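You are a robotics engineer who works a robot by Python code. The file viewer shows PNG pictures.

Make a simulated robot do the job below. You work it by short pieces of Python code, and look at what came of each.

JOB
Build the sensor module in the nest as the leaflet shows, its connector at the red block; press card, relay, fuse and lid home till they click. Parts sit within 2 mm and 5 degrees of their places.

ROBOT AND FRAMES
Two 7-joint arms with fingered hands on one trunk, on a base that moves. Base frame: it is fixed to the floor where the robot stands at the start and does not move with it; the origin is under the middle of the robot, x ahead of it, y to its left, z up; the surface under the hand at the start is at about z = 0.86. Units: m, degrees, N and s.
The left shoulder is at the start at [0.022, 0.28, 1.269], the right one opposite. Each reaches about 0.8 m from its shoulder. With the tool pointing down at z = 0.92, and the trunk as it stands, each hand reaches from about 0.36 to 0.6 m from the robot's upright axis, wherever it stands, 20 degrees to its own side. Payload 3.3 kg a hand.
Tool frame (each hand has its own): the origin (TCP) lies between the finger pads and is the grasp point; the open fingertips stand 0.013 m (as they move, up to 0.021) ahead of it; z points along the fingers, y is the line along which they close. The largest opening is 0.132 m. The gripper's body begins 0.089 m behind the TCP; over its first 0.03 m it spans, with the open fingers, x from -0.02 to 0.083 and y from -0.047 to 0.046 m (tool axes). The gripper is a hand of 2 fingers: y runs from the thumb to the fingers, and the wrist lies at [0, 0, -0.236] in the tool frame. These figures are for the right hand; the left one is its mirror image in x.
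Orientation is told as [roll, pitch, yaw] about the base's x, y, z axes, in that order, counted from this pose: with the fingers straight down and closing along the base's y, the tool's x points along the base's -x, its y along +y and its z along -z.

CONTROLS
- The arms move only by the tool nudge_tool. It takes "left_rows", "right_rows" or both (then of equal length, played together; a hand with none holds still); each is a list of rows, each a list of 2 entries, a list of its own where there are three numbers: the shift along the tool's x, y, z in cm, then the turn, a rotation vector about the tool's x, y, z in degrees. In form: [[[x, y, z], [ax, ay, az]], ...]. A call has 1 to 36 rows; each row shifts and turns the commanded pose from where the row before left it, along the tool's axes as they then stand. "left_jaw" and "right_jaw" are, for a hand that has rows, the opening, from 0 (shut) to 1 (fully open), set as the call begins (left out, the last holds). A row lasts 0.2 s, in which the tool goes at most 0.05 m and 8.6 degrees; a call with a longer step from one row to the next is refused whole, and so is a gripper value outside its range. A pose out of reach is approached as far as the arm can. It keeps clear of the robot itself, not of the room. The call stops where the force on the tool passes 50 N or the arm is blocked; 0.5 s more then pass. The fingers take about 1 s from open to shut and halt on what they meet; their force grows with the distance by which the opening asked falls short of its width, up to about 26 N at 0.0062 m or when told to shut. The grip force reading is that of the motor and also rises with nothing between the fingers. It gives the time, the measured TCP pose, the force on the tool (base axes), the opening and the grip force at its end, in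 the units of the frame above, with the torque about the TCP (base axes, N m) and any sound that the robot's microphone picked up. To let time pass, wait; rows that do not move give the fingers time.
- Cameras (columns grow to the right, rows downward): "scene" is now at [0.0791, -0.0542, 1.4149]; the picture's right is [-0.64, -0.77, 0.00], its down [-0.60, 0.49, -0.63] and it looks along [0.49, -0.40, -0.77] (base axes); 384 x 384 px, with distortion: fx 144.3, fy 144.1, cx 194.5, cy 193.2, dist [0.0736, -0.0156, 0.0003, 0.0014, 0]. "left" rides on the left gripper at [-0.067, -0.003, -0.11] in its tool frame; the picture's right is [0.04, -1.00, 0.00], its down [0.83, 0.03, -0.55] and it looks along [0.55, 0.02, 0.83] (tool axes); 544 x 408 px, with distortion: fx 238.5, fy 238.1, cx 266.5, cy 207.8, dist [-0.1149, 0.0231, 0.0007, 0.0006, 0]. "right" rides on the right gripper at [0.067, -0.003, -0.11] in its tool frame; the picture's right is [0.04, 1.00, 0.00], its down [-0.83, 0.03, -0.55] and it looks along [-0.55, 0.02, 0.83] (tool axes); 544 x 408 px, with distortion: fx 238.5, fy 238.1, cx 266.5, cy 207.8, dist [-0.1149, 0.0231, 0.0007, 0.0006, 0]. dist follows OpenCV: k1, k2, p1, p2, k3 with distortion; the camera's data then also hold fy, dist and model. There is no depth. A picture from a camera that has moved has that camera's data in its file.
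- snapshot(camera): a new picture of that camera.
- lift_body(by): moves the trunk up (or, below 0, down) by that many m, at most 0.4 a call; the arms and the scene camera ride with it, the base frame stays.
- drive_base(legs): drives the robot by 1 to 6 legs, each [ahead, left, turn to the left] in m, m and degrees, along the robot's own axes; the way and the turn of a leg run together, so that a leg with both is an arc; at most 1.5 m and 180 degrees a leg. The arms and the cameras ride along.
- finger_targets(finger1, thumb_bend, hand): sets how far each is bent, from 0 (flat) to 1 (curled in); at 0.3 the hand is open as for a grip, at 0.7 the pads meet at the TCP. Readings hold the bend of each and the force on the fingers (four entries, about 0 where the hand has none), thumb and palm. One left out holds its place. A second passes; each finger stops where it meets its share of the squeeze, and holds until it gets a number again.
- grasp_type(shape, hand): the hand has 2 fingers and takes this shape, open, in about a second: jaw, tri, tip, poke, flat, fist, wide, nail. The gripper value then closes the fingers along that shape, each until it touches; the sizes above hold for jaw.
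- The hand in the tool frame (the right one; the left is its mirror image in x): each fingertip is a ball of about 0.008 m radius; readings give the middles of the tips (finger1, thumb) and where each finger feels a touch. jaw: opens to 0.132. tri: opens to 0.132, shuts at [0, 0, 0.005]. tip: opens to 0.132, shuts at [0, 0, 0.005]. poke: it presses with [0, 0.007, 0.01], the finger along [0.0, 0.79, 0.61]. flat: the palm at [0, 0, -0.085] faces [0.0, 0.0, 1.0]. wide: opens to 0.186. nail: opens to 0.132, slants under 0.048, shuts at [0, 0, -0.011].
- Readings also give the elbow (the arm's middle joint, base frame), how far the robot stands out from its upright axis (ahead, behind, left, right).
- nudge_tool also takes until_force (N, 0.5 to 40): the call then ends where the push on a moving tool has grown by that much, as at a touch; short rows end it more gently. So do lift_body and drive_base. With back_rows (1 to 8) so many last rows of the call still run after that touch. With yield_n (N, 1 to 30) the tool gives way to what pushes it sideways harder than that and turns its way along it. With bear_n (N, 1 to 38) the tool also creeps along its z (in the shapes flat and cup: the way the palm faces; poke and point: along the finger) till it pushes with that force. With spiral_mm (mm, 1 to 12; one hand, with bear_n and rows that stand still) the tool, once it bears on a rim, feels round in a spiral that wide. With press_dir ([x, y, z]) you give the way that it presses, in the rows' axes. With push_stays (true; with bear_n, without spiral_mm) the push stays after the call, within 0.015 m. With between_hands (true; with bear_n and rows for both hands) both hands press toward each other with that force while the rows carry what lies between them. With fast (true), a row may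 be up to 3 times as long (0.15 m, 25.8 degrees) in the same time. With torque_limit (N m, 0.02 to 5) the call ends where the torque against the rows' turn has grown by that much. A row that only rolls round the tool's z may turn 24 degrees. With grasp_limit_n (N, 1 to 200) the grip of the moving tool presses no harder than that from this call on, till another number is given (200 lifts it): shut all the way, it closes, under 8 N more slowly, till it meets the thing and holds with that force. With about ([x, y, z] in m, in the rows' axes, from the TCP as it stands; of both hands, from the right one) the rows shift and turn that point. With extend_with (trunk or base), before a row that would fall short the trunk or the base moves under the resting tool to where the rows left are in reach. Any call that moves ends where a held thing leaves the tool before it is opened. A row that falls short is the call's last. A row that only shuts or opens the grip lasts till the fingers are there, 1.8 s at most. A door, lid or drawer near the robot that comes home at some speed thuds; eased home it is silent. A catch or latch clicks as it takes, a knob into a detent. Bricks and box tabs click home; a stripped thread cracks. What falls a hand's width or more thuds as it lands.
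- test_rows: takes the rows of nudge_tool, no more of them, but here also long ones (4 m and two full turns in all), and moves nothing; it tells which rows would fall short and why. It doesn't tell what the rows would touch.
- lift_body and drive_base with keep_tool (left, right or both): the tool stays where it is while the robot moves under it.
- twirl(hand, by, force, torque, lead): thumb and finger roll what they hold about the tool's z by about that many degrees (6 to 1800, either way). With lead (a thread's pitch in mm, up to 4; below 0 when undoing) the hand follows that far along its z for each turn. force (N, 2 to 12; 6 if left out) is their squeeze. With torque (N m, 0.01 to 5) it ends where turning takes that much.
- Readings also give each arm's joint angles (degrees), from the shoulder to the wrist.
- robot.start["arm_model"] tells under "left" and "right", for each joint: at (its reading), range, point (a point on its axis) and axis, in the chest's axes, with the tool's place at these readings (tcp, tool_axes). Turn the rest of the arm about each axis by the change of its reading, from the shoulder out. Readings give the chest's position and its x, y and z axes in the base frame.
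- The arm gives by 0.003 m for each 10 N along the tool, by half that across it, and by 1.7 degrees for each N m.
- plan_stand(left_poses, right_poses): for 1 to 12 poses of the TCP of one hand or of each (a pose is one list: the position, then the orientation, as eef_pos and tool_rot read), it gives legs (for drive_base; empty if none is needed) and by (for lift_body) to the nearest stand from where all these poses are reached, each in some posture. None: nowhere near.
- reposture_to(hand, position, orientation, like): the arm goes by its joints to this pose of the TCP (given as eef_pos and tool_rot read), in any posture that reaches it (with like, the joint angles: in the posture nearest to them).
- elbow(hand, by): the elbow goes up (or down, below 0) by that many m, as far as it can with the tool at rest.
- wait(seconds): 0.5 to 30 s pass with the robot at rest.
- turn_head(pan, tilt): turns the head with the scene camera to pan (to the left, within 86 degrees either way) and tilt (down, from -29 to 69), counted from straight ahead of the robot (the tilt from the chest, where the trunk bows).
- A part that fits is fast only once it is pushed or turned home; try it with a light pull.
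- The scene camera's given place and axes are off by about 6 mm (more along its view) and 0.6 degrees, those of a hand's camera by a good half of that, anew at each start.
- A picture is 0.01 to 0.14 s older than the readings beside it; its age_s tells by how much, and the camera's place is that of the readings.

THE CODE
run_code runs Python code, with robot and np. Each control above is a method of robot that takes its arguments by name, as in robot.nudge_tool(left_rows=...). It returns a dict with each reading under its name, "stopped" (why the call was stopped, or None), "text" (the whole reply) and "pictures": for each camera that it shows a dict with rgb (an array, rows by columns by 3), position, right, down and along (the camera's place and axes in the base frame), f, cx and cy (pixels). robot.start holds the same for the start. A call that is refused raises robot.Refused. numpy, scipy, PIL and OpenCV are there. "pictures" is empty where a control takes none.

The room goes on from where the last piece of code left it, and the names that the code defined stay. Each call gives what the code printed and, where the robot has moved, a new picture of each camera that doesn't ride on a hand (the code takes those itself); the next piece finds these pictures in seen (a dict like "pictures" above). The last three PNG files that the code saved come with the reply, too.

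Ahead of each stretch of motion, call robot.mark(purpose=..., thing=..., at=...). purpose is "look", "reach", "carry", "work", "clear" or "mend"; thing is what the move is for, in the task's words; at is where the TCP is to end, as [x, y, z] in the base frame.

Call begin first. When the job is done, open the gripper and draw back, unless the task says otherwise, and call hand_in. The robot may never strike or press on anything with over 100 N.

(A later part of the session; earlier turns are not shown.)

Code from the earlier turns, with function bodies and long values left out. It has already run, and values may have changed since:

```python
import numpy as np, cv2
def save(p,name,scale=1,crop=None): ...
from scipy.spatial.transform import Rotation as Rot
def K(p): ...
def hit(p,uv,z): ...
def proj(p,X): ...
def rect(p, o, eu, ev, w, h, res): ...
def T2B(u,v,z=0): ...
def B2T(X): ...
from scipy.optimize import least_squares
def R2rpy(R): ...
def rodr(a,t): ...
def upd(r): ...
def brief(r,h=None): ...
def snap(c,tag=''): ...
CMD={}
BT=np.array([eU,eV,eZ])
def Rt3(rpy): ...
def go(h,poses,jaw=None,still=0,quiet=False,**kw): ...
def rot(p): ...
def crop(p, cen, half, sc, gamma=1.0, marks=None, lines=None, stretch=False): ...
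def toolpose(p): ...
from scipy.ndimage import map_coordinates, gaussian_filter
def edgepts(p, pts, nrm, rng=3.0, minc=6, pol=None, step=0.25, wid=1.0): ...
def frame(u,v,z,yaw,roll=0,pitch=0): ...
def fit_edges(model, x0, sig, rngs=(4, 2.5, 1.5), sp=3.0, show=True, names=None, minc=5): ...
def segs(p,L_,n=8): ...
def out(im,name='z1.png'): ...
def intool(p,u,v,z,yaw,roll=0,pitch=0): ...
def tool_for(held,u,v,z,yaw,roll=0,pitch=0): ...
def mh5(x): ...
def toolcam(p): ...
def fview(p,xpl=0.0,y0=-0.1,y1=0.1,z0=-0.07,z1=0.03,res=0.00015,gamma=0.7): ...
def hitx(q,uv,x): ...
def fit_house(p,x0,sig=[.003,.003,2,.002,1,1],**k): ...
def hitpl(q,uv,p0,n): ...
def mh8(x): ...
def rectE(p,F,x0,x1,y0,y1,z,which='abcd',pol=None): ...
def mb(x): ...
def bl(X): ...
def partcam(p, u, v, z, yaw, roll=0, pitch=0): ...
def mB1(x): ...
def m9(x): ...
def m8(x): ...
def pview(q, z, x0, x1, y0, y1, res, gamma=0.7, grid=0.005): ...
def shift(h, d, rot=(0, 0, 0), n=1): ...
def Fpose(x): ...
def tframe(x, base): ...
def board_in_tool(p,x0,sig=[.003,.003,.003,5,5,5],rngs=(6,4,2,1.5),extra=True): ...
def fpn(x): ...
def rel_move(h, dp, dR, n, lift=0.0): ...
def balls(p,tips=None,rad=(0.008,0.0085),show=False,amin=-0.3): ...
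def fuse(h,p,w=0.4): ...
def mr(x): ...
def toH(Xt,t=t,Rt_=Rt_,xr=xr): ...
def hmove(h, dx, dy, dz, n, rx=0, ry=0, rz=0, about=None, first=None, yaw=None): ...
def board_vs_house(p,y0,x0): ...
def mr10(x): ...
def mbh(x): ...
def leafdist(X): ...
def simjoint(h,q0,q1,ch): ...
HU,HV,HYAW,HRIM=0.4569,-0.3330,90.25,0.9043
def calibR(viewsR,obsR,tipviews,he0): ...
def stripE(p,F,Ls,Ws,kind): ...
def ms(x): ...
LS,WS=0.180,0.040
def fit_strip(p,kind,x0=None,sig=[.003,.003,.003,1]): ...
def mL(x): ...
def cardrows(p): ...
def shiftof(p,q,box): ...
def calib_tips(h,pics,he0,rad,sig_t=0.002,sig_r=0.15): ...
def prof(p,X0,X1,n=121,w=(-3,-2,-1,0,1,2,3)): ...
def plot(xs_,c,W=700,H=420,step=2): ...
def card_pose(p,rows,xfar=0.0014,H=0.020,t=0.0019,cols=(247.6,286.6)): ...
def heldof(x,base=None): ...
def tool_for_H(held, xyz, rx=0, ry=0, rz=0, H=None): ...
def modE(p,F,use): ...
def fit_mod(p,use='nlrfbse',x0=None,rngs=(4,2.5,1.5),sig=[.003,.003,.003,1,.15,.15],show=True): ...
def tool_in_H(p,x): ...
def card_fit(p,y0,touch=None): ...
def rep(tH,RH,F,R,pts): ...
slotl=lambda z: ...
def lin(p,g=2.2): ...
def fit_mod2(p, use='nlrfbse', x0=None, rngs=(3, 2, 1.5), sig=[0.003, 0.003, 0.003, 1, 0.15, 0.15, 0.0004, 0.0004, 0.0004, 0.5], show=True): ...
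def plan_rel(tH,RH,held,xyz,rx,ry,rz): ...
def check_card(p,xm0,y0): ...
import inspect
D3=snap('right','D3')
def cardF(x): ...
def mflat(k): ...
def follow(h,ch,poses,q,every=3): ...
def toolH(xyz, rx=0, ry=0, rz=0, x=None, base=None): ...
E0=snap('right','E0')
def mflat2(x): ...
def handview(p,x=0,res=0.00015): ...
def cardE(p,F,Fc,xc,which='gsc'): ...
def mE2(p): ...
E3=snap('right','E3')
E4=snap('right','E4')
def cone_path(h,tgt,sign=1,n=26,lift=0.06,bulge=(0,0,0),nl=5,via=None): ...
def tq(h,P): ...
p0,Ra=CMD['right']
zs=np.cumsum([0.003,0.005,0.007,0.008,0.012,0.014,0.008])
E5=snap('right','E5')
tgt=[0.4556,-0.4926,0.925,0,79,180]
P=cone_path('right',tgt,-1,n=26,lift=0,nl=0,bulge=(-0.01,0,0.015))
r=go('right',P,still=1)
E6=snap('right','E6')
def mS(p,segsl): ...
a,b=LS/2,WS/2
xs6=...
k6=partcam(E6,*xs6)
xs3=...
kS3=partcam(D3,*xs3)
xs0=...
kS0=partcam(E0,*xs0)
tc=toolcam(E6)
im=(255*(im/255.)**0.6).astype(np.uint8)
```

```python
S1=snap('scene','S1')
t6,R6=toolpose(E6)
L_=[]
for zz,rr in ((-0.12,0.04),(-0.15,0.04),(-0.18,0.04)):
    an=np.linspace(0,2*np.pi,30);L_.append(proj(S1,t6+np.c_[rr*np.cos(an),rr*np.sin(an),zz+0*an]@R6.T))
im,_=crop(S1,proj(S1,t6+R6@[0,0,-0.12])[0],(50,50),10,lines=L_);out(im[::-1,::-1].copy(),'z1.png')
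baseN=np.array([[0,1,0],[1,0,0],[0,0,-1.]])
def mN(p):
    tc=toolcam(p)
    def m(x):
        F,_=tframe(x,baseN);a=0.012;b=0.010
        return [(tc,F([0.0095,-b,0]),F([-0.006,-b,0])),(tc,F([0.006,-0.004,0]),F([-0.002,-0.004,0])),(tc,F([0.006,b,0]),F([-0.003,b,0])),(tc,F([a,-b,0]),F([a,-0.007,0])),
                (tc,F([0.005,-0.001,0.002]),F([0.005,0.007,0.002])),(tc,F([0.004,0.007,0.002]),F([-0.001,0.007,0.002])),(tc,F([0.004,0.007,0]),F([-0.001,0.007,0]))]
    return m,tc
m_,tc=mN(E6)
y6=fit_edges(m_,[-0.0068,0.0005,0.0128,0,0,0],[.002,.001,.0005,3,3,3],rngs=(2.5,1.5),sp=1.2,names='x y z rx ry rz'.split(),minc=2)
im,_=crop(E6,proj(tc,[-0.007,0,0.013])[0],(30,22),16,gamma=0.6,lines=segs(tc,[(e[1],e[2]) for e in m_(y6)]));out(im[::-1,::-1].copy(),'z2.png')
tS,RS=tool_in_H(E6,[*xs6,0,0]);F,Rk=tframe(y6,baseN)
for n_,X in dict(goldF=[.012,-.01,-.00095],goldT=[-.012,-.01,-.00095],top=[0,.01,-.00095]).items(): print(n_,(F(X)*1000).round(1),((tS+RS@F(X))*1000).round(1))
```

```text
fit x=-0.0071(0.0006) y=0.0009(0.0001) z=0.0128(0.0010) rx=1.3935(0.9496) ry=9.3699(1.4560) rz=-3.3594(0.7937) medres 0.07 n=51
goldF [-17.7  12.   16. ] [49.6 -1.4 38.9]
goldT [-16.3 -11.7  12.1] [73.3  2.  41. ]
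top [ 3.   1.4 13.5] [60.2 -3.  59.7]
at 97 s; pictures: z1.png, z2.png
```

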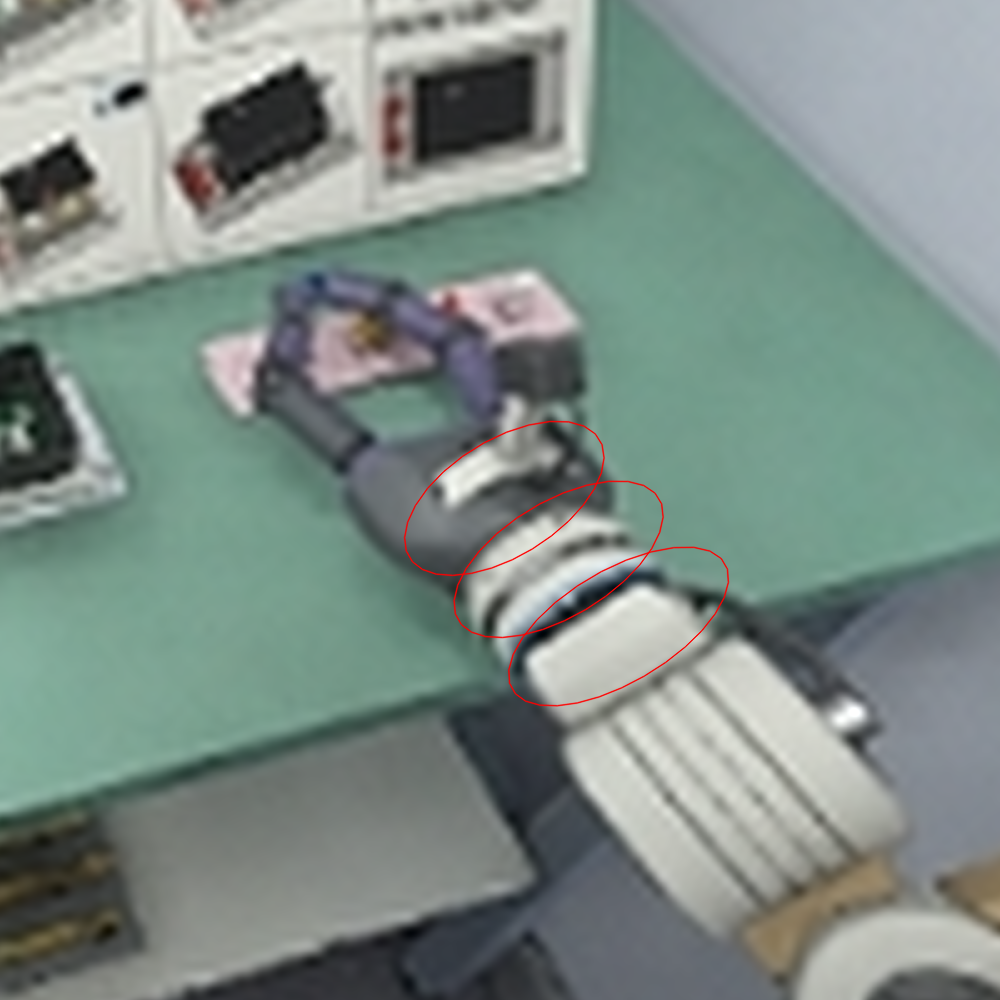

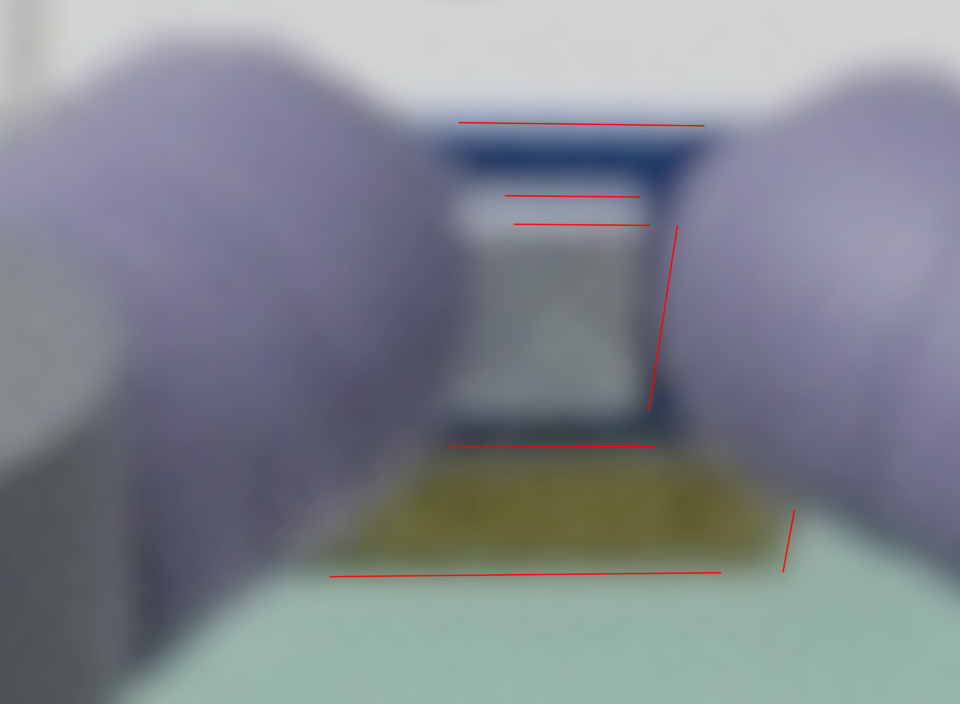

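```python
def lineT(p,A,B,z,rng=2.0,pol=None,n=14,minc=2):
    # edge near A-B (tool x,y in mm) found in the picture and laid on the plane z (mm)
    tc=toolcam(p);A=np.r_[A,z]/1000;B=np.r_[B,z]/1000
    for it in range(2):
        t=np.linspace(0,1,n)[:,None];X=A+(B-A)*t;uv=proj(tc,X);d=uv[-1]-uv[0];d/=np.linalg.norm(d);nr=np.tile([-d[1],d[0]],(n,1))
        off,ok=edgepts(p,uv,nr,rng=rng,minc=minc,pol=pol);Y=hit(tc,(uv+off[:,None]*nr)[ok],z/1000)*1000
        if len(Y)<3: return None
        ax=1 if abs((B-A)[1])>abs((B-A)[0]) else 0;c=np.polyfit(Y[:,ax],Y[:,1-ax],1);res=Y[:,1-ax]-np.polyval(c,Y[:,ax])
        A=A.copy();B=B.copy();A[1-ax]=np.polyval(c,A[ax]*1000)/1000;B[1-ax]=np.polyval(c,B[ax]*1000)/1000;rng=1.2
    return (A[:2]*1000).round(2).tolist(),(B[:2]*1000).round(2).tolist(),'slope %.2f rms %.2f n%d'%(np.degrees(np.arctan(c[0])),res.std(),len(Y))
def planeview(p,z=0.013):
    tc=toolcam(p);res=0.00006
    im=rect(tc,[0.008,-0.02,z],[0,1,0],[-1,0,0],0.04,0.03,res).copy();im=(255*(im/255.)**0.6).astype(np.uint8)
    for y in np.arange(-18,19,2):
        cv2.putText(im,'%d'%y,(int((y/1000+0.02)/res)-8,12),0,0.35,(255,0,0),1)
        for x in np.arange(-20,7,2): cv2.drawMarker(im,(int((y/1000+0.02)/res),int((0.008-x/1000)/res)),(255,0,0),cv2.MARKER_CROSS,3,1)
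    for x in np.arange(-20,7,2): cv2.putText(im,'%d'%x,(2,int((0.008-x/1000)/res)+4),0,0.35,(255,0,0),1)
    return im
out(np.vstack([np.hstack([planeview(p) for p in (E3,E4)]),np.hstack([planeview(p) for p in (E5,E6)])]),'z1.png')
for p in (E4,E5,E6):
    print(p['tag'],'gold',lineT(p,[-17,-4],[-16.6,10],13),'\n  chipside',lineT(p,[-8.5,5.8],[-3,5.8],13),'\n  side',lineT(p,[-15.8,12.4],[-14,12.4],13),'\n  top',lineT(p,[2.7,-1.5],[3,6.5],13))
```

```text
Traceback (most recent call last):
  File "code108", line 21, in <module>
    print(p['tag'],'gold',lineT(p,[-17,-4],[-16.6,10],13),'\n  chipside',lineT(p,[-8.5,5.8],[-3,5.8],13),'\n  side',lineT(p,[-15.8,12.4],[-14,12.4],13),'\n  top',lineT(p,[2.7,-1.5],[3,6.5],13))
                          ~~~~~^^^^^^^^^^^^^^^^^^^^^^^^^^
  File "code108", line 6, in lineT
    off,ok=edgepts(p,uv,nr,rng=rng,minc=minc,pol=pol);Y=hit(tc,(uv+off[:,None]*nr)[ok],z/1000)*1000
                                                        ~~~^^^^^^^^^^^^^^^^^^^^^^^^^^^^^^^^^^^
  File "code2", line 14, in hit
    d=ray(p,uv); o=np.array(p['position'])
  File "code2", line 10, in ray
    n=cv2.undistortPointsIter(uv,K(p),np.array(p['dist'],float),None,None,(cv2.TERM_CRITERIA_COUNT|cv2.TERM_CRITERIA_EPS,100,1e-9)).reshape(-1,2)
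      ~~~~~~~~~~~~~~~~~~~~~~~^^^^^^^^^^^^^^^^^^^^^^^^^^^^^^^^^^^^^^^^^^^^^^^^^^^^^^^^^^^^^^^^^^^^^^^^^^^^^^^^^^^^^^^^^^^^^^^^^^^^^^
cv2.error: OpenCV(4.12.0) /io/opencv/modules/calib3d/src/undistort.dispatch.cpp:347: error: (-215:Assertion failed) CV_IS_MAT(_src) && CV_IS_MAT(_dst) && (_src->rows == 1 || _src->cols == 1) && (_dst->rows == 1 || _dst->cols == 1) && _src->cols + _src->rows - 1 == _dst->rows + _dst->cols - 1 && (CV_MAT_TYPE(_src->type) == CV_32FC2 || CV_MAT_TYPE(_src->type) == CV_64FC2) && (CV_MAT_TYPE(_dst->type) == CV_32FC2 || CV_MAT_TYPE(_dst->type) == CV_64FC2) in function 'cvUndistortPointsInternal'
at 97 s; pictures: z1.png
```

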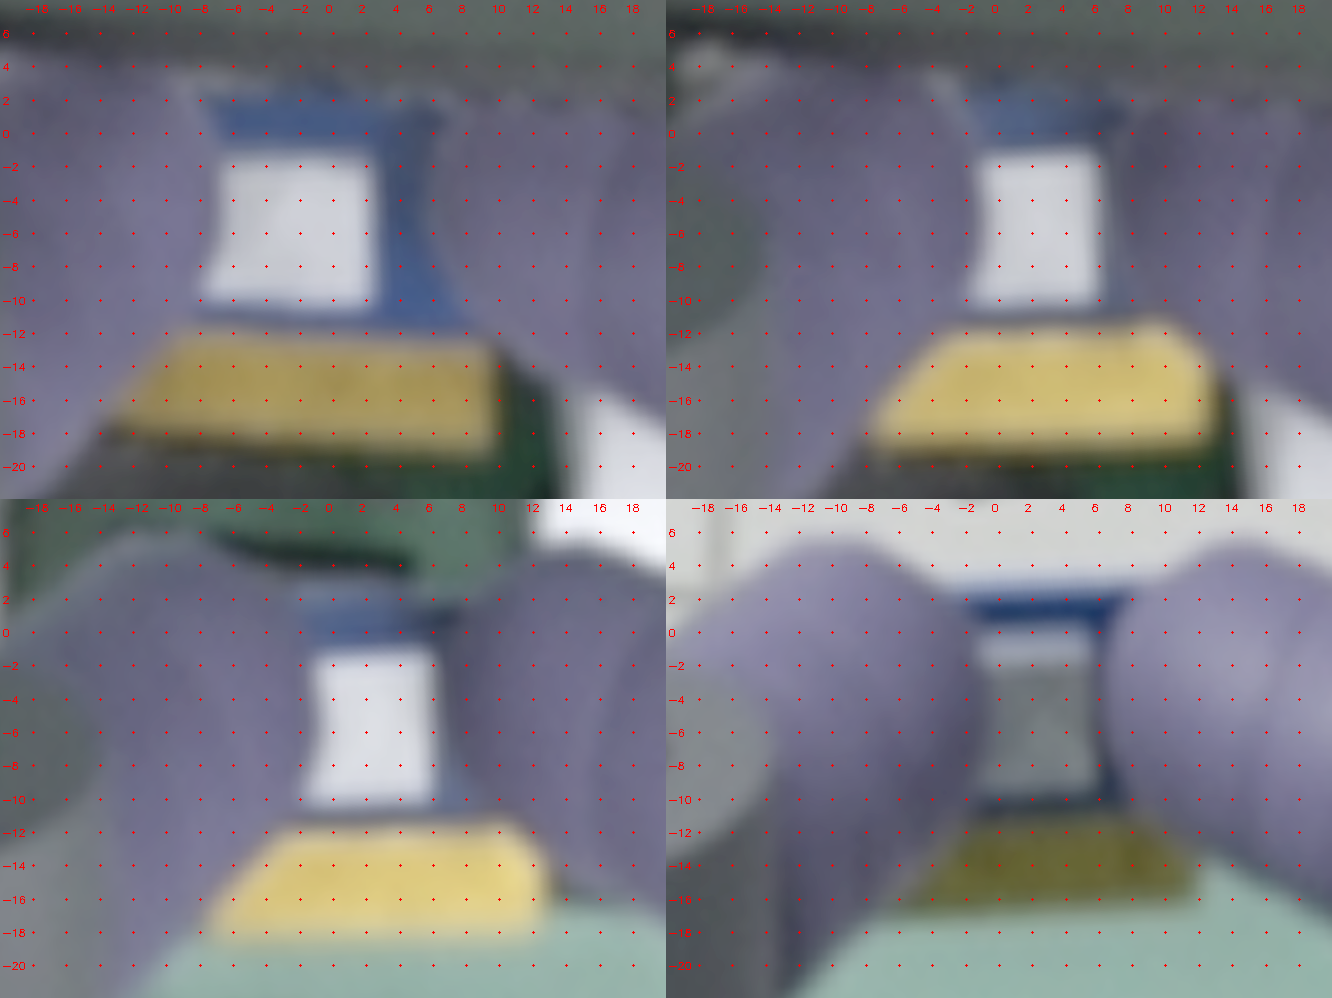

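```python
def linY(p,w=(0.299,0.587,0.114)):
    # luma is sharper than chroma
    return ((p['rgb'].astype(float)@np.array(w))/255.)**2.2
def profT(q,p,A,B,nrm,half,n=24,m=121,Y=None):
    # mean linear-light profile across the 3D segment A-B along nrm
    Y=linY(p) if Y is None else Y;s=np.linspace(-half,half,m);X=np.linspace(A,B,n)[:,None,:]+s[None,:,None]*np.array(nrm,float)
    uv=proj(q,X.reshape(-1,3));return s,map_coordinates(Y,[uv[:,1],uv[:,0]],order=3).reshape(n,m).mean(0)
from scipy.special import erf
def stepfit(s,v):
    f=lambda x:(x[0]+x[1]*0.5*(1+erf((s-x[2])/(1.414*x[3])))-v)
    so=least_squares(f,[v[0],v[-1]-v[0],0,np.ptp(s)/8],x_scale=[.1,.1,np.ptp(s)/10,np.ptp(s)/10]);return so.x[2],so.x[3],so.x[1]
def edgeT(p,A,B,half=1.8,z=13,k=3):
    tc=toolcam(p);A=np.r_[A,z]/1000;B=np.r_[B,z]/1000;ax=1 if abs((B-A)[1])>abs((B-A)[0]) else 0;nr=np.zeros(3);nr[1-ax]=1;o=[]
    for i in range(k):
        a=A+(B-A)*i/k;b=A+(B-A)*(i+1)/k;s,v=profT(tc,p,a,b,nr,half/1000);d,w,c=stepfit(s,v);o.append(((a+b)/2+nr*d)[:2]*1000)
    o=np.array(o);c=np.polyfit(o[:,ax],o[:,1-ax],1)
    return o.round(2).tolist(),'slope %.2f w%.2f'%(np.degrees(np.arctan(c[0])),w*1000)
for p in (E3,E4,E5,E6):
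    dy=-3.2 if p is E3 else 0;g={'E3':-18.7,'E4':-18.7,'E5':-18.0,'E6':-16.7}[p['tag']]
    print(p['tag'],'gold',edgeT(p,[g,-4+dy],[g,10+dy]))
    print('   chipside',edgeT(p,[-9,6+dy],[-2.5,6+dy],1.3))
    print('   chipbottom',edgeT(p,[-10,0+dy],[-10,5+dy],1.1,k=2))
    print('   side',edgeT(p,[-16,12.5+dy],[-14.2,12.5+dy],1.3,k=2))
print('top',edgeT(E6,[2.7,-1],[3,6.5],1.3))
```

```text
E3 gold ([[-17.8, -4.87], [-18.1, -0.2], [-18.4, 4.47]], 'slope -3.65 w0.72')
   chipside ([[-7.92, 1.99], [-5.75, 1.86], [-3.58, 1.88]], 'slope -1.54 w0.62')
   chipbottom ([[-10.04, -1.95], [-10.08, 0.55]], 'slope -0.95 w0.60')
   side ([[-15.55, 9.09], [-14.65, 9.13]], 'slope 3.08 w0.61')
E4 gold ([[-18.09, -1.67], [-18.09, 3.0], [-18.0, 7.67]], 'slope 0.55 w0.76')
   chipside ([[-7.92, 5.52], [-5.75, 5.45], [-3.58, 5.47]], 'slope -0.70 w0.64')
   chipbottom ([[-9.96, 1.25], [-9.86, 3.75]], 'slope 2.21 w0.60')
   side ([[-15.55, 12.12], [-14.65, 12.13]], 'slope 0.11 w0.63')
E5 gold ([[-18.25, -1.67], [-18.29, 3.0], [-18.25, 7.67]], 'slope 0.02 w0.77')
   chipside ([[-7.92, 5.57], [-5.75, 5.48], [-3.58, 5.46]], 'slope -1.47 w0.62')
   chipbottom ([[-9.95, 1.25], [-9.84, 3.75]], 'slope 2.56 w0.59')
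   side ([[-15.55, 12.33], [-14.65, 12.26]], 'slope -4.06 w0.61')
E6 gold ([[-17.33, -1.67], [-17.04, 3.0], [-16.8, 7.67]], 'slope 3.29 w0.69')
   chipside ([[-7.92, 5.42], [-5.75, 5.13], [-3.58, 6.73]], 'slope 16.91 w0.23')
   chipbottom ([[-9.41, 1.25], [-9.3, 3.75]], 'slope 2.66 w0.40')
   side ([[-15.55, 12.12], [-14.65, 12.05]], 'slope -4.34 w0.40')
top ([[3.13, 0.25], [3.21, 2.75], [3.25, 5.25]], 'slope 1.40 w0.72')
at 97 s; pictures: none, as the robot has not moved
```

```python
cF=np.array([-16.6,12.1,14.05])/1000;cT=np.array([-17.15,-11.8,12.85])/1000
xcv=(cT-cF)/np.linalg.norm(cT-cF);zcv=np.array([1.,0,0])-xcv*xcv[0];zcv/=np.linalg.norm(zcv);heldC=(cF,np.c_[xcv,np.cross(zcv,xcv),zcv])
fuse('right',E6)
dp,dR,t2,R2=plan_rel(tS,RS,heldC,[0.0490,0,0.0071+0.0035],7.5,-5,0)
P=rel_move('right',dp,dR,6);print(B2T(P[-1][0]),R2rpy(BT@P[-1][1]),tq('right',P))
robot.mark(purpose='mend',thing='card',at=P[-1][0].tolist())
r=go('right',P,still=1)
print(r['right_fingertips'],r['right_finger forces'],r.get('right_touch'))
E7=snap('right','E7')
im,_=crop(E7,proj(toolcam(E7),[-0.015,0,0.015])[0],(60,42),11,gamma=0.8);out(im[::-1,::-1].copy(),'z2.png')
```

```text
act [0.4554, -0.4923, 0.9252, 0.3268, 79.0729, -179.9576] diff [-0.2, 0.3, 0.2, 0.3, 0.1, 0.0]
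[ 0.45509437 -0.49426828  0.89596825] [-37.10418902  80.13846538 140.52133411] every row is in reach
t=98.1 stop=None
 right T[ 0.4554 -0.4931  0.8961] rpy[-34.   80.1 143.8] F[-0.3  0.8  0. ] M[-0.    0.01 -0.02] w=0.0066 g=6.3 q=[  6.  51. -83. 102.  80. -17. 136.]
  right_touch: [[0.0001, 0.0119, 0.0135], [0.0, -0.0115, 0.0128]]
  right joints allow a turn about the tool's z of: [40.0, -310.0]
  cmd [  0.4551  -0.4943   0.896  -37.1042  80.1385 140.5213]
[[0.0, 0.0139, 0.0047], [-0.0001, -0.0086, 0.0043]] [4.9, 0.1, 0.0, 0.0, 11.5, 0.1] [[0.0001, 0.0119, 0.0135], [0.0, -0.0115, 0.0128]]
at 98 s; pictures: scene, z2.png
```

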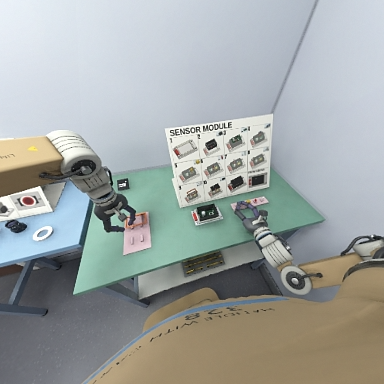

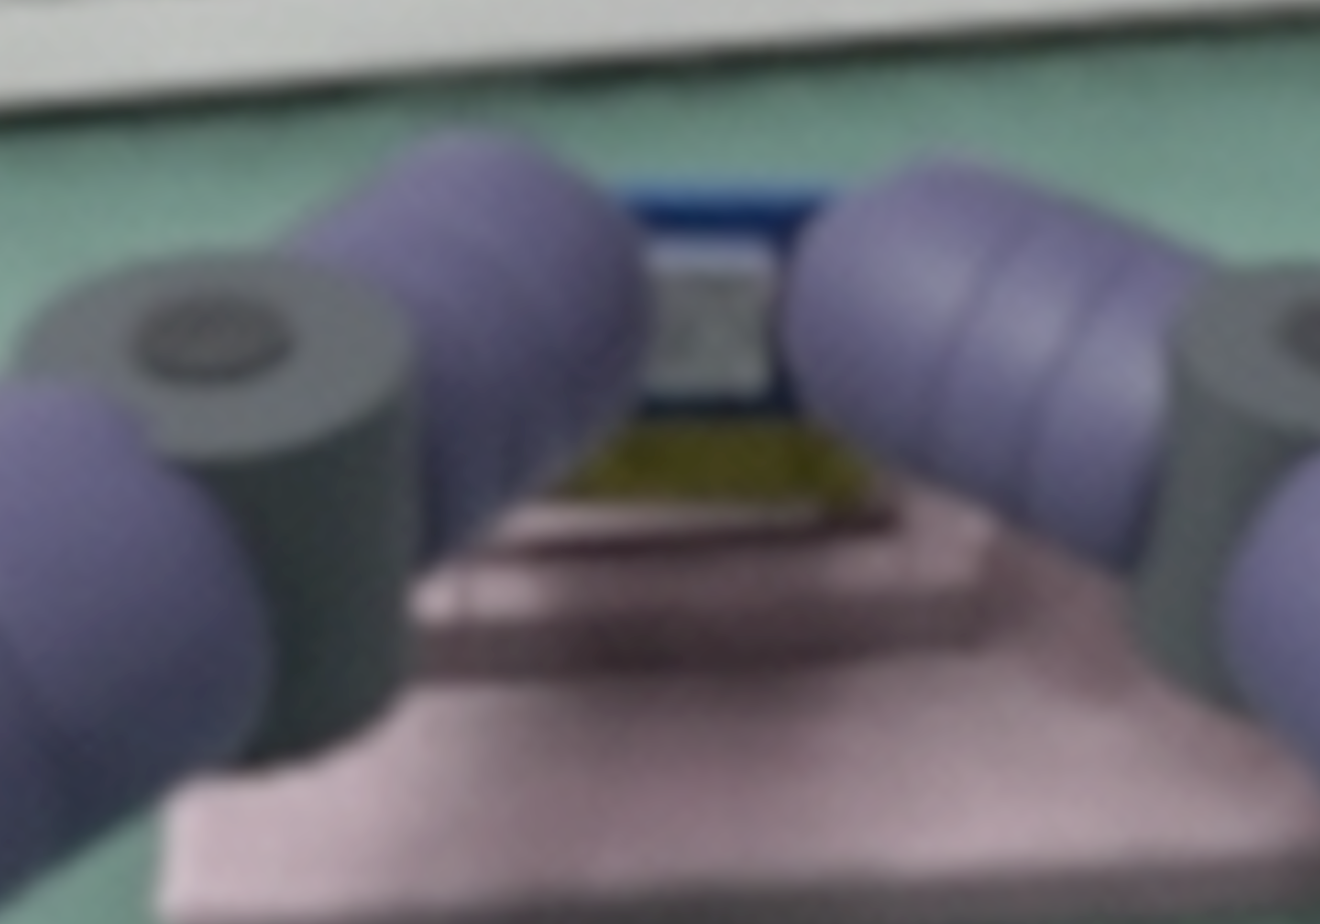

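```python
a,b=LS/2,WS/2
def fitS(p,x0):
    E=[([a,b,0],[0.03,b,0]),([a,b,0],[a,0.008,0]),([-a,b,0],[-0.05,b,0]),([-a,b,0],[-a,-b,0]),([-a,-b,0],[-0.02,-b,0])]
    m=mS(p,E);x=fit_edges(lambda x:[(p,frame(*x)(A),frame(*x)(B)) for A,B in E],[*x0[:4],0,0],[.002,.002,.001,1,.2,.2],names='u v z yaw r p'.split(),minc=3)
    return x,partcam(p,*x),[(frame(*x)(A),frame(*x)(B)) for A,B in E]
xs7,k7,L7=fitS(E7,xs6)
out(crop(E7,(272,204),(272,204),2,lines=segs(E7,L7))[0][::-1,::-1].copy(),'z1.png')
out(np.vstack([pview(k,0.0071,0.038,0.083,-0.009,0.009,0.00005,gamma=0.8,grid=0.002) for k in (k6,k7)]),'z2.png')
print('gold',edgeT(E7,[-17,-4],[-17,6],1.1));print('chipbottom',edgeT(E7,[-10,0],[-10,5],1.1,k=2))
tS,RS=tool_in_H(E7,xs7)
for n_,X in dict(F=cF,T=cT).items():print(n_,((tS+RS@X)*1000).round(2))
print(k7['position']*1000,np.degrees(Rot.from_matrix(RS@heldC[1]).as_euler('xyz')))
for k,p in ((k6,E6),(k7,E7)):
    s,v=profT(k,p,np.array([0.060,0,0.0071]),np.array([0.069,0,0.0071]),[0,1,0],0.008,m=33);print((v**(1/2.2)*255).round())
```

```text
fit u=0.4654(0.0004) v=-0.5547(0.0002) z=0.8659(0.0004) yaw=90.4325(0.2979) r=0.0549(0.2196) p=-0.0857(0.3616) medres 0.08 n=96
gold ([[-17.15, -2.33], [-16.83, 1.0], [-16.63, 4.33]], 'slope 4.46 w0.31')
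chipbottom ([[-9.34, 1.25], [-9.23, 3.75]], 'slope 2.46 w0.47')
F [49.4   0.17  9.43]
T [73.26  0.2  11.29]
[ 60.80898482 109.62055779 109.73730748] [ 7.84812143 -4.45546643  0.08392523]
[176. 175. 175. 175. 176. 177. 179. 182. 185. 187. 186. 181. 168. 148. 122.  96.  81.  88. 111. 137. 157. 169. 175. 176. 173. 162. 142. 116.  94.  83.  80.  79.  80.]
[46. 46. 46. 46. 46. 45. 45. 47. 55. 68. 82. 92. 94. 87. 74. 57. 42. 36. 40. 49. 58. 64. 68. 70. 70. 67. 63. 56. 49. 44. 41. 40. 38.]
at 98 s; pictures: z1.png, z2.png
```

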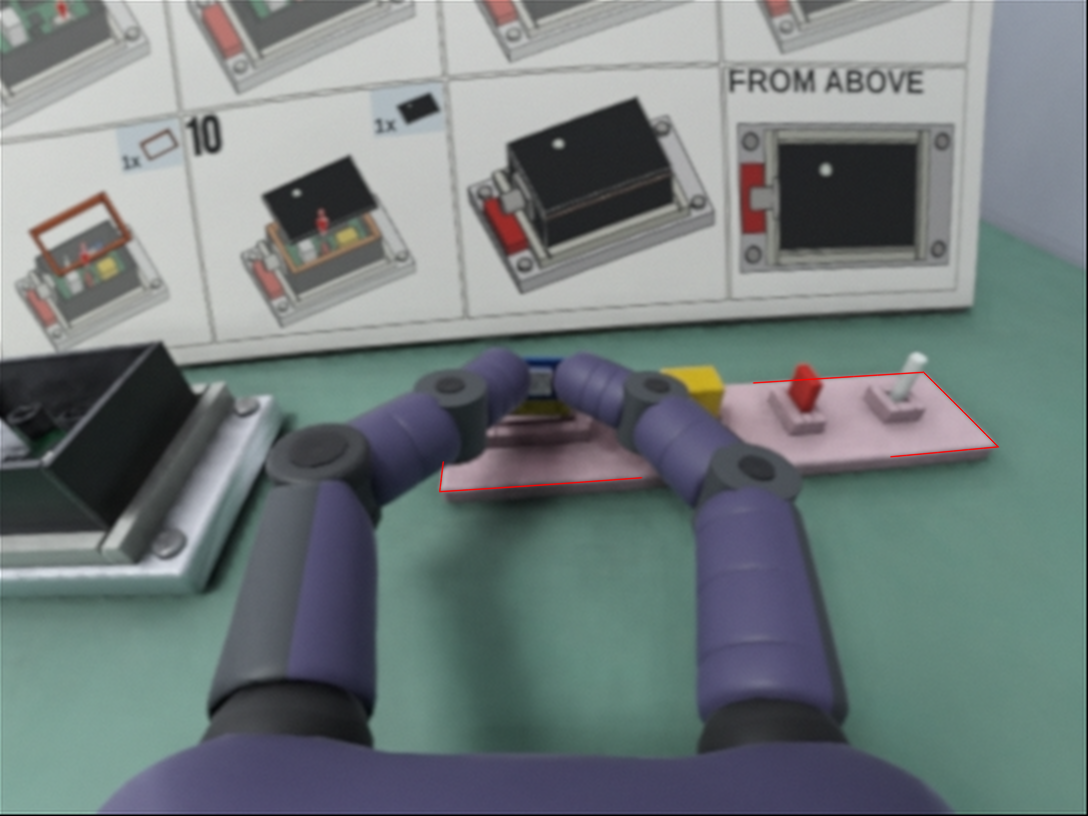

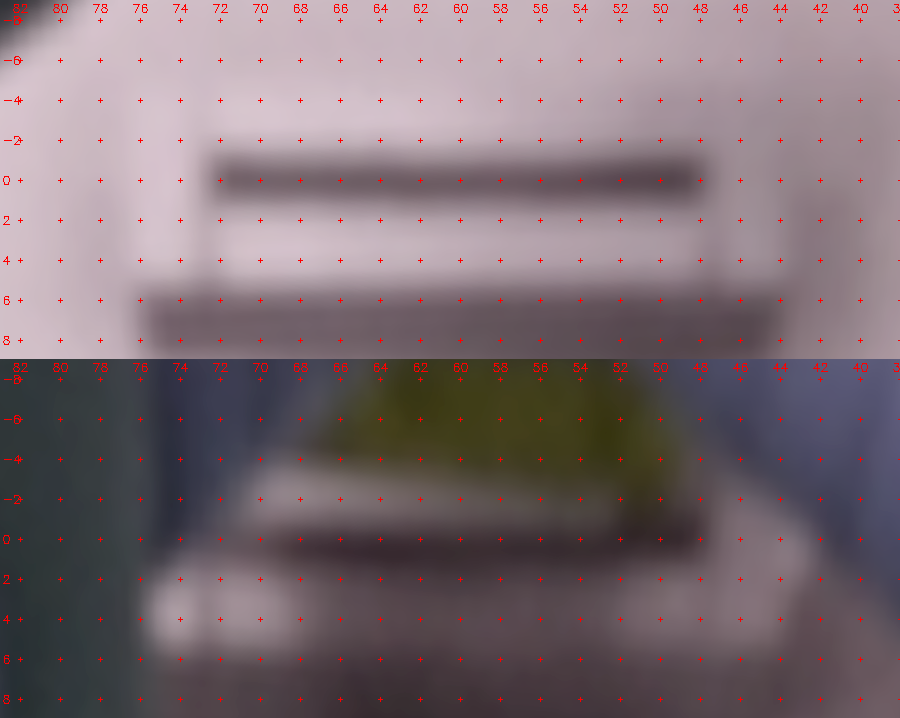

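```python
p0,Ra=CMD['right']
def smove(h,steps,yaw=None):
    # steps in the strip/housing axes (mm), cumulative list
    p,R=CMD[h];Rh=BT.T@rodr([0,0,1],np.radians(HYAW if yaw is None else yaw));return [(p+Rh@np.array(s)/1000,R) for s in steps]
P=smove('right',[[0,0.15,-0.6],[0,0.25,-1.3],[0,0.25,-1.9],[0,0.25,-2.35],[0,0.25,-2.75],[0,0.25,-3.15],[0,0.3,-3.55],[0,0.35,-3.95]])
robot.mark(purpose='mend',thing='card',at=P[-1][0].tolist())
r=go('right',P,until_force=1.5)
print(r['right_fingertips'],r['right_finger forces'],r.get('right_touch'))
E8=snap('right','E8')
xs8,k8,L8=fitS(E8,xs7);tS,RS=tool_in_H(E8,xs8)
for n_,X in dict(F=cF,T=cT).items():print(n_,((tS+RS@X)*1000).round(2))
print('chipbottom',edgeT(E8,[-10,0],[-10,5],1.1,k=2))
out(np.vstack([pview(k,0.0071,0.038,0.083,-0.009,0.009,0.00005,gamma=0.6,grid=0.002) for k in (k7,k8)]),'z1.png')
im,_=crop(E8,proj(toolcam(E8),[-0.015,0,0.015])[0],(60,42),11,gamma=0.7);out(im[::-1,::-1].copy(),'z2.png')
```

```text
t=100.0 stop=None
 right T[ 0.4554 -0.4932  0.8928] rpy[-37.3  80.3 140.5] F[-0.7  0.4  0.1] M[-0.03 -0.01  0.  ] w=0.0066 g=6.0 q=[ -4.  49. -66. 101.  71. -12. 134.]
  right_touch: [[-0.0002, 0.0115, 0.0141], [0.0005, -0.0112, 0.0126]]
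  right joints allow a turn about the tool's z of: [40.0, -310.0]
  cmd [  0.4547  -0.4943   0.892  -37.1042  80.1385 140.5213]
[[0.0, 0.0139, 0.0047], [-0.0001, -0.0086, 0.0043]] [4.9, 0.1, 0.0, 0.1, 11.3, 0.0] [[-0.0002, 0.0115, 0.0141], [0.0005, -0.0112, 0.0126]]
fit u=0.4673(0.0004) v=-0.5533(0.0003) z=0.8679(0.0005) yaw=90.2756(0.3336) r=0.0379(0.2159) p=-0.1237(0.3893) medres 0.08 n=93
F [49.   -0.09  6.35]
T [72.85  0.01  8.39]
chipbottom ([[-9.31, 1.25], [-9.19, 3.75]], 'slope 2.83 w0.49')
at 100 s; pictures: scene, z1.png, z2.png
```

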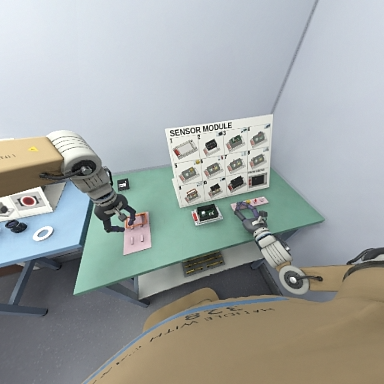

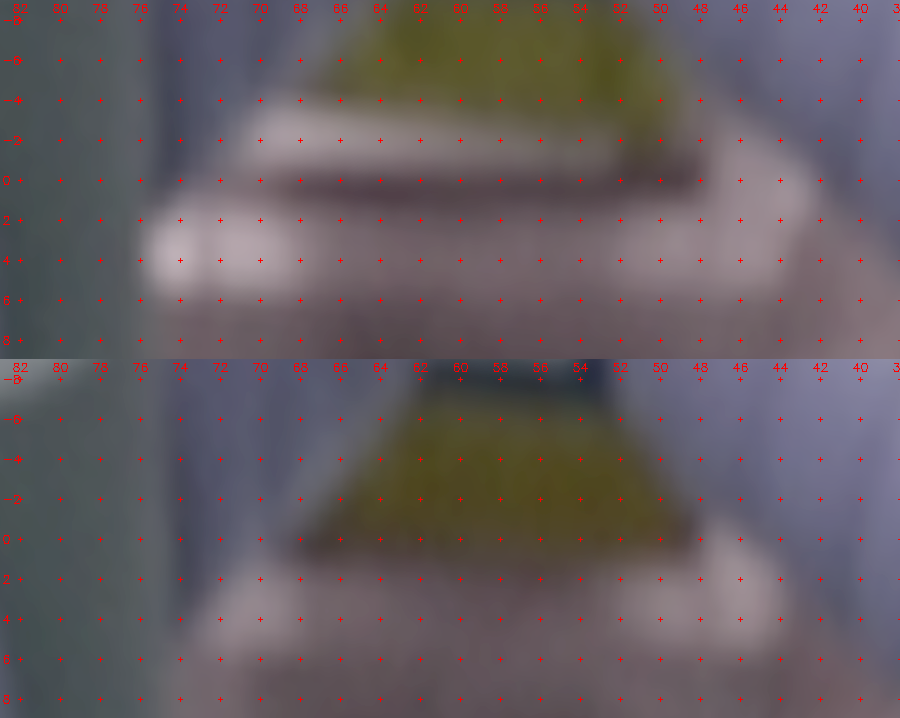

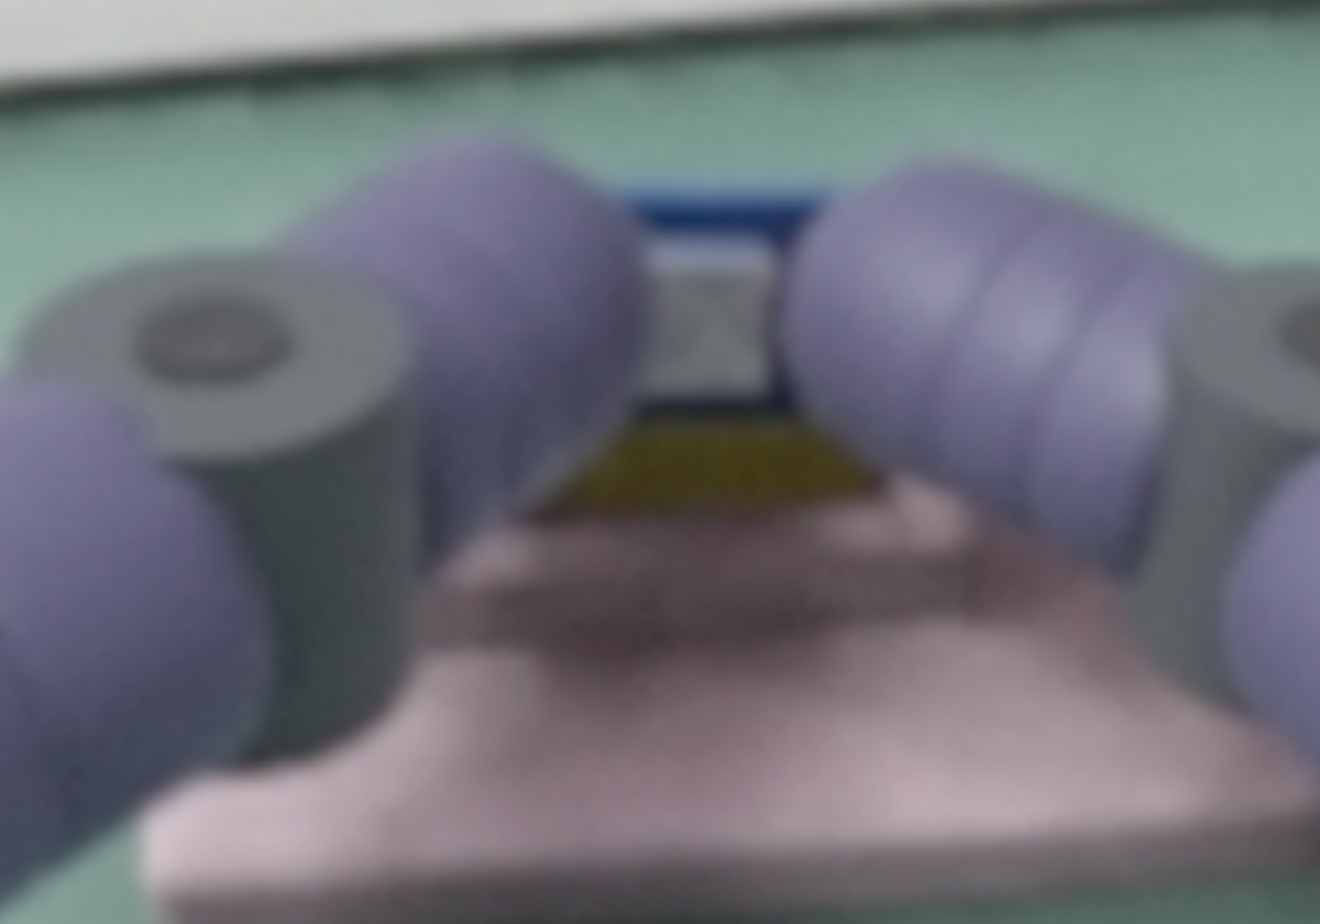

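```python
def smove2(h,steps,about,yaw=None):
    # cumulative steps [dx,dy,dz (mm), rx,ry,rz (deg)] in the housing's axes, about a point given in the tool frame
    p,R=CMD[h];Rh=BT.T@rodr([0,0,1],np.radians(HYAW if yaw is None else yaw));c=p+R@np.array(about);o=[]
    for s in steps:
        s=np.r_[s,np.zeros(6-len(s))];dR=Rot.from_rotvec(Rh@np.radians(s[3:])).as_matrix();o.append((c+dR@(p-c)+Rh@s[:3]/1000,dR@R))
    return o
P=smove2('right',[[-0.35,0.05,-0.3],[-0.7,0.1,-0.55],[-0.75,0.15,-0.7,0,1.0,0],[-0.8,0.2,-0.85,0,2.0,0],[-0.8,0.25,-1.05,0,3.0,0],[-0.8,0.3,-1.4,0,3.8,0],[-0.8,0.35,-2.0,0,4.2,0],[-0.8,0.4,-2.6,0,4.4,0],[-0.8,0.45,-3.1,0,4.5,0]],cF)
robot.mark(purpose='mend',thing='card',at=P[-1][0].tolist())
r=go('right',P,until_force=2)
print(r['right_fingertips'],r['right_finger forces'],r.get('right_touch'))
E9=snap('right','E9')
xs9,k9,L9=fitS(E9,xs8);tS,RS=tool_in_H(E9,xs9)
for n_,X in dict(F=cF,T=cT).items():print(n_,((tS+RS@X)*1000).round(2))
print('chipbottom',edgeT(E9,[-10,0],[-10,5],1.1,k=2))
out(np.vstack([pview(k,0.0071,0.038,0.083,-0.009,0.009,0.00005,gamma=0.6,grid=0.002) for k in (k8,k9)]),'z1.png')
im,_=crop(E9,proj(toolcam(E9),[-0.015,0,0.015])[0],(60,42),11,gamma=0.7);out(im[::-1,::-1].copy(),'z2.png')
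```

```text
t=101.2 stop=stopped in row 4 (right hand): the force on the tool changed by as much as was asked; the commanded pose now lies on the row's line, as far along as the tool got
 right T[ 0.4557 -0.4941  0.8924] rpy[-32.5  80.5 145.2] F[ 0.4 -0.2  1.1] M[-0.01 -0.02 -0.01] w=0.0063 g=5.8 q=[ -4.  49. -66. 102.  71. -12. 134.]
  right_touch: [[-0.0014, 0.0121, 0.0144], [-0.0014, -0.0111, 0.0109]]
  right joints allow a turn about the tool's z of: [40.0, -310.0]
  stopped in row 4 (right hand): the force on the tool changed by as much as was asked; the commanded pose now lies on the row's line, as far along as the tool got
  cmd [  0.4557  -0.4941   0.8924 -32.5     80.5    145.2   ]
[[0.0003, 0.0129, 0.0047], [-0.0001, -0.0086, 0.0043]] [4.3, 0.0, 0.1, 0.0, 8.1, 0.0] [[-0.0014, 0.0121, 0.0144], [-0.0014, -0.0111, 0.0109]]
fit u=0.4658(0.0004) v=-0.5542(0.0003) z=0.8674(0.0005) yaw=90.3865(0.3197) r=0.0167(0.2151) p=-0.1111(0.3732) medres 0.09 n=94
F [47.82  0.34  6.15]
T [71.7   0.4   7.85]
chipbottom ([[-9.39, 1.25], [-9.23, 3.75]], 'slope 3.73 w0.49')
at 101 s; pictures: scene, z1.png, z2.png
```

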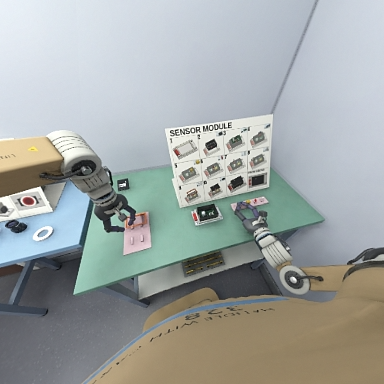

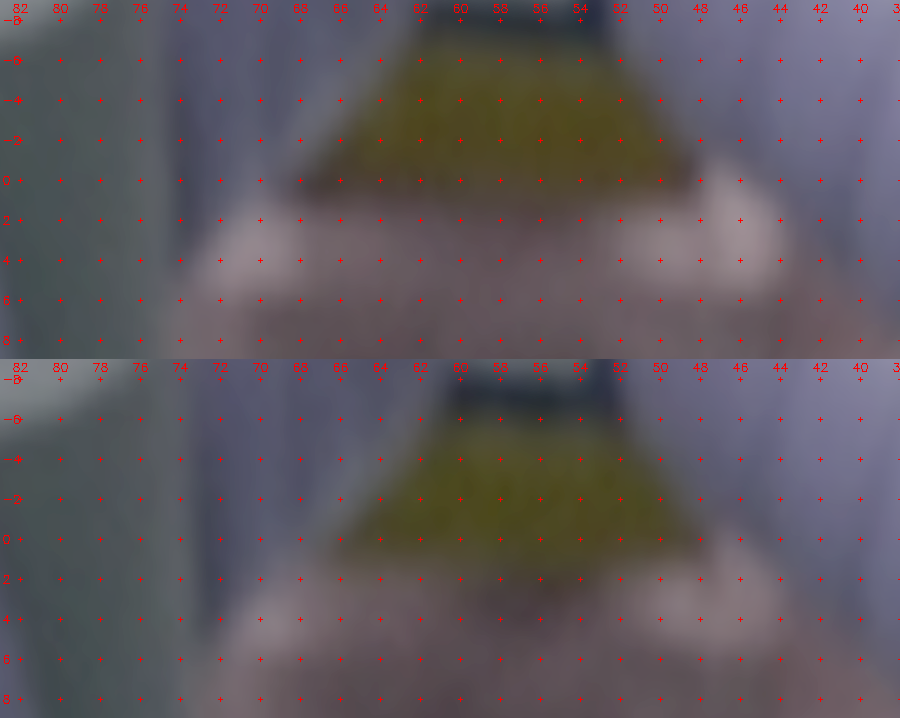

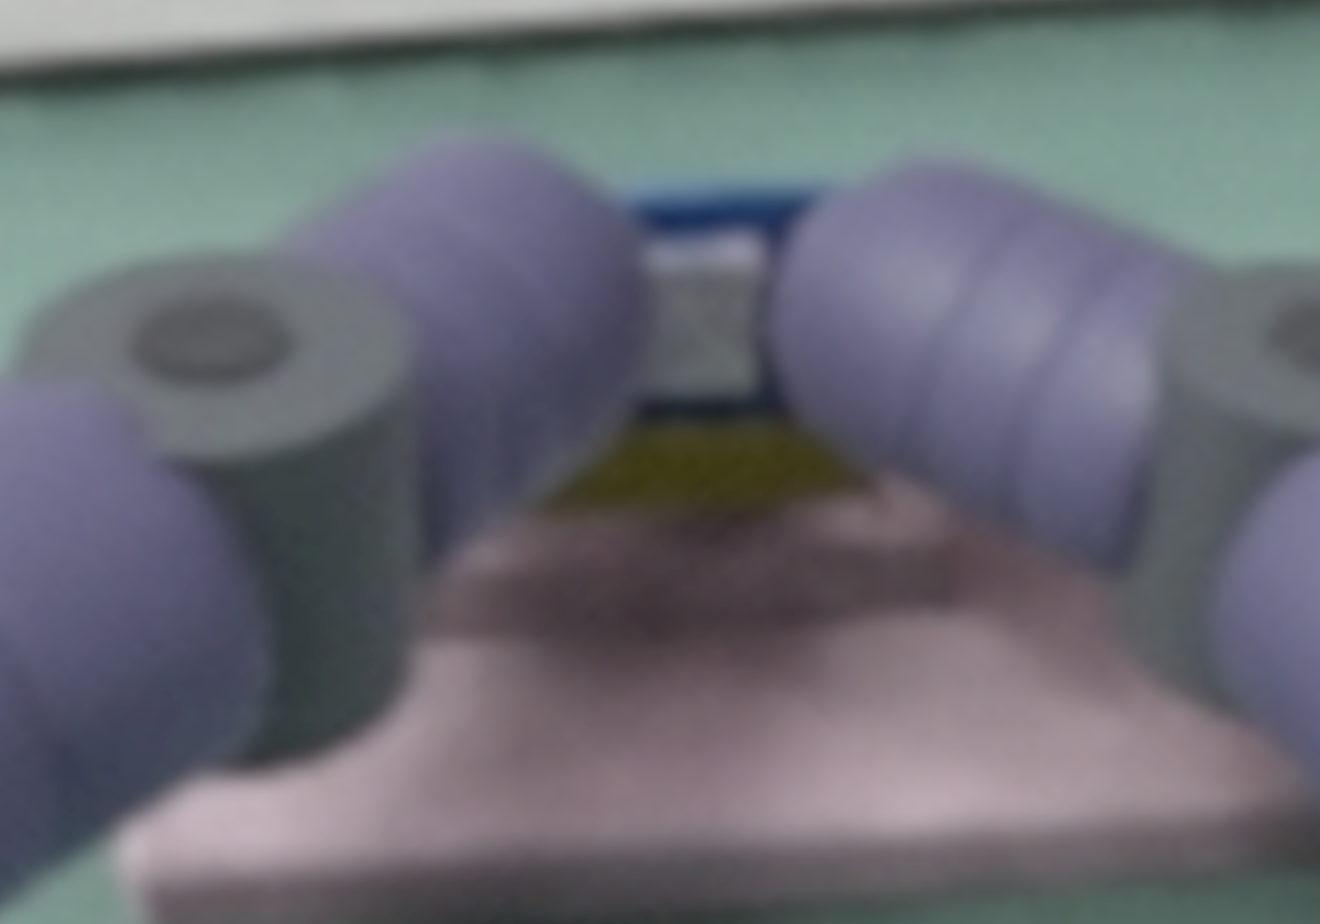

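```python
for p in (E6,E7,E8,E9):
    print(p['tag'],'topfar',edgeT(p,[3.9,-1],[4.1,6],0.9) if p is not E6 else '','\n   topnear',edgeT(p,[2.5,-1],[2.7,6],1.0),'\n   chiptop',edgeT(p,[0.3,0],[0.3,4.5],1.0,k=2),'\n   chipside',edgeT(p,[-8,5.5],[-2,5.5],0.9,k=2))
print('pocket shift',shiftof(E8,E9,(235,222,300,240)),shiftof(E7,E8,(235,222,300,240)))
out(np.vstack([np.hstack([planeview(p) for p in (E6,E7)]),np.hstack([planeview(p) for p in (E8,E9)])]),'z1.png')
r=upd(robot.wait(seconds=0.5));brief(r,'right');print(B2T(np.array(r['right_mean force'])),r['right_finger forces'])
```

```text
E6 topfar  
   topnear ([[3.18, 0.17], [3.29, 2.5], [3.25, 4.83]], 'slope 0.96 w0.73') 
   chiptop ([[-0.19, 1.12], [-0.12, 3.37]], 'slope 1.86 w0.64') 
   chipside ([[-6.5, 5.3], [-3.5, 5.15]], 'slope -2.73 w0.27')
E7 topfar ([[3.31, 0.17], [3.26, 2.5], [3.38, 4.83]], 'slope 0.83 w0.50') 
   topnear ([[2.87, 0.17], [2.96, 2.5], [3.08, 4.83]], 'slope 2.50 w0.76') 
   chiptop ([[-0.25, 1.12], [-0.24, 3.37]], 'slope 0.29 w0.65') 
   chipside ([[-6.5, 5.28], [-3.5, 5.29]], 'slope 0.18 w0.34')
E8 topfar ([[3.09, 0.17], [3.29, 2.5], [3.32, 4.83]], 'slope 2.79 w0.46') 
   topnear ([[2.81, 0.17], [2.9, 2.5], [3.02, 4.83]], 'slope 2.59 w0.70') 
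   chiptop ([[-0.22, 1.12], [-0.21, 3.37]], 'slope 0.17 w0.65') 
   chipside ([[-6.5, 5.24], [-3.5, 5.17]], 'slope -1.29 w0.27')
E9 topfar ([[2.74, 0.17], [3.32, 2.5], [3.5, 4.83]], 'slope 9.19 w0.52') 
   topnear ([[2.73, 0.17], [3.12, 2.5], [3.37, 4.83]], 'slope 7.78 w0.67') 
   chiptop ([[-0.14, 1.12], [0.2, 3.37]], 'slope 8.43 w0.53') 
   chipside ([[-6.5, 6.11], [-3.5, 5.93]], 'slope -3.52 w0.26')
pocket shift [ 0.   -0.17] [-0.01 -0.55]
t=101.7 stop=None
 right T[ 0.4554 -0.4938  0.8924] rpy[-32.4  80.6 145.4] F[ 0.9 -0.4  2.4] M[-0.03 -0.04  0.  ] w=0.0062 g=5.6 q=[ -4.  49. -67. 102.  71. -12. 133.]
  left_mean force: [0.17, -0.2, -0.19]
  right_mean force: [0.19, -0.77, 2.26]
  right_touch: [[-0.0017, 0.0113, 0.0143], [-0.0011, -0.0112, 0.0115]]
[ 0.38886334 -0.69122016  2.26      ] [4.4, 0.1, 0.0, 0.1, 6.0, 0.0]
at 102 s; pictures: scene, z1.png
```

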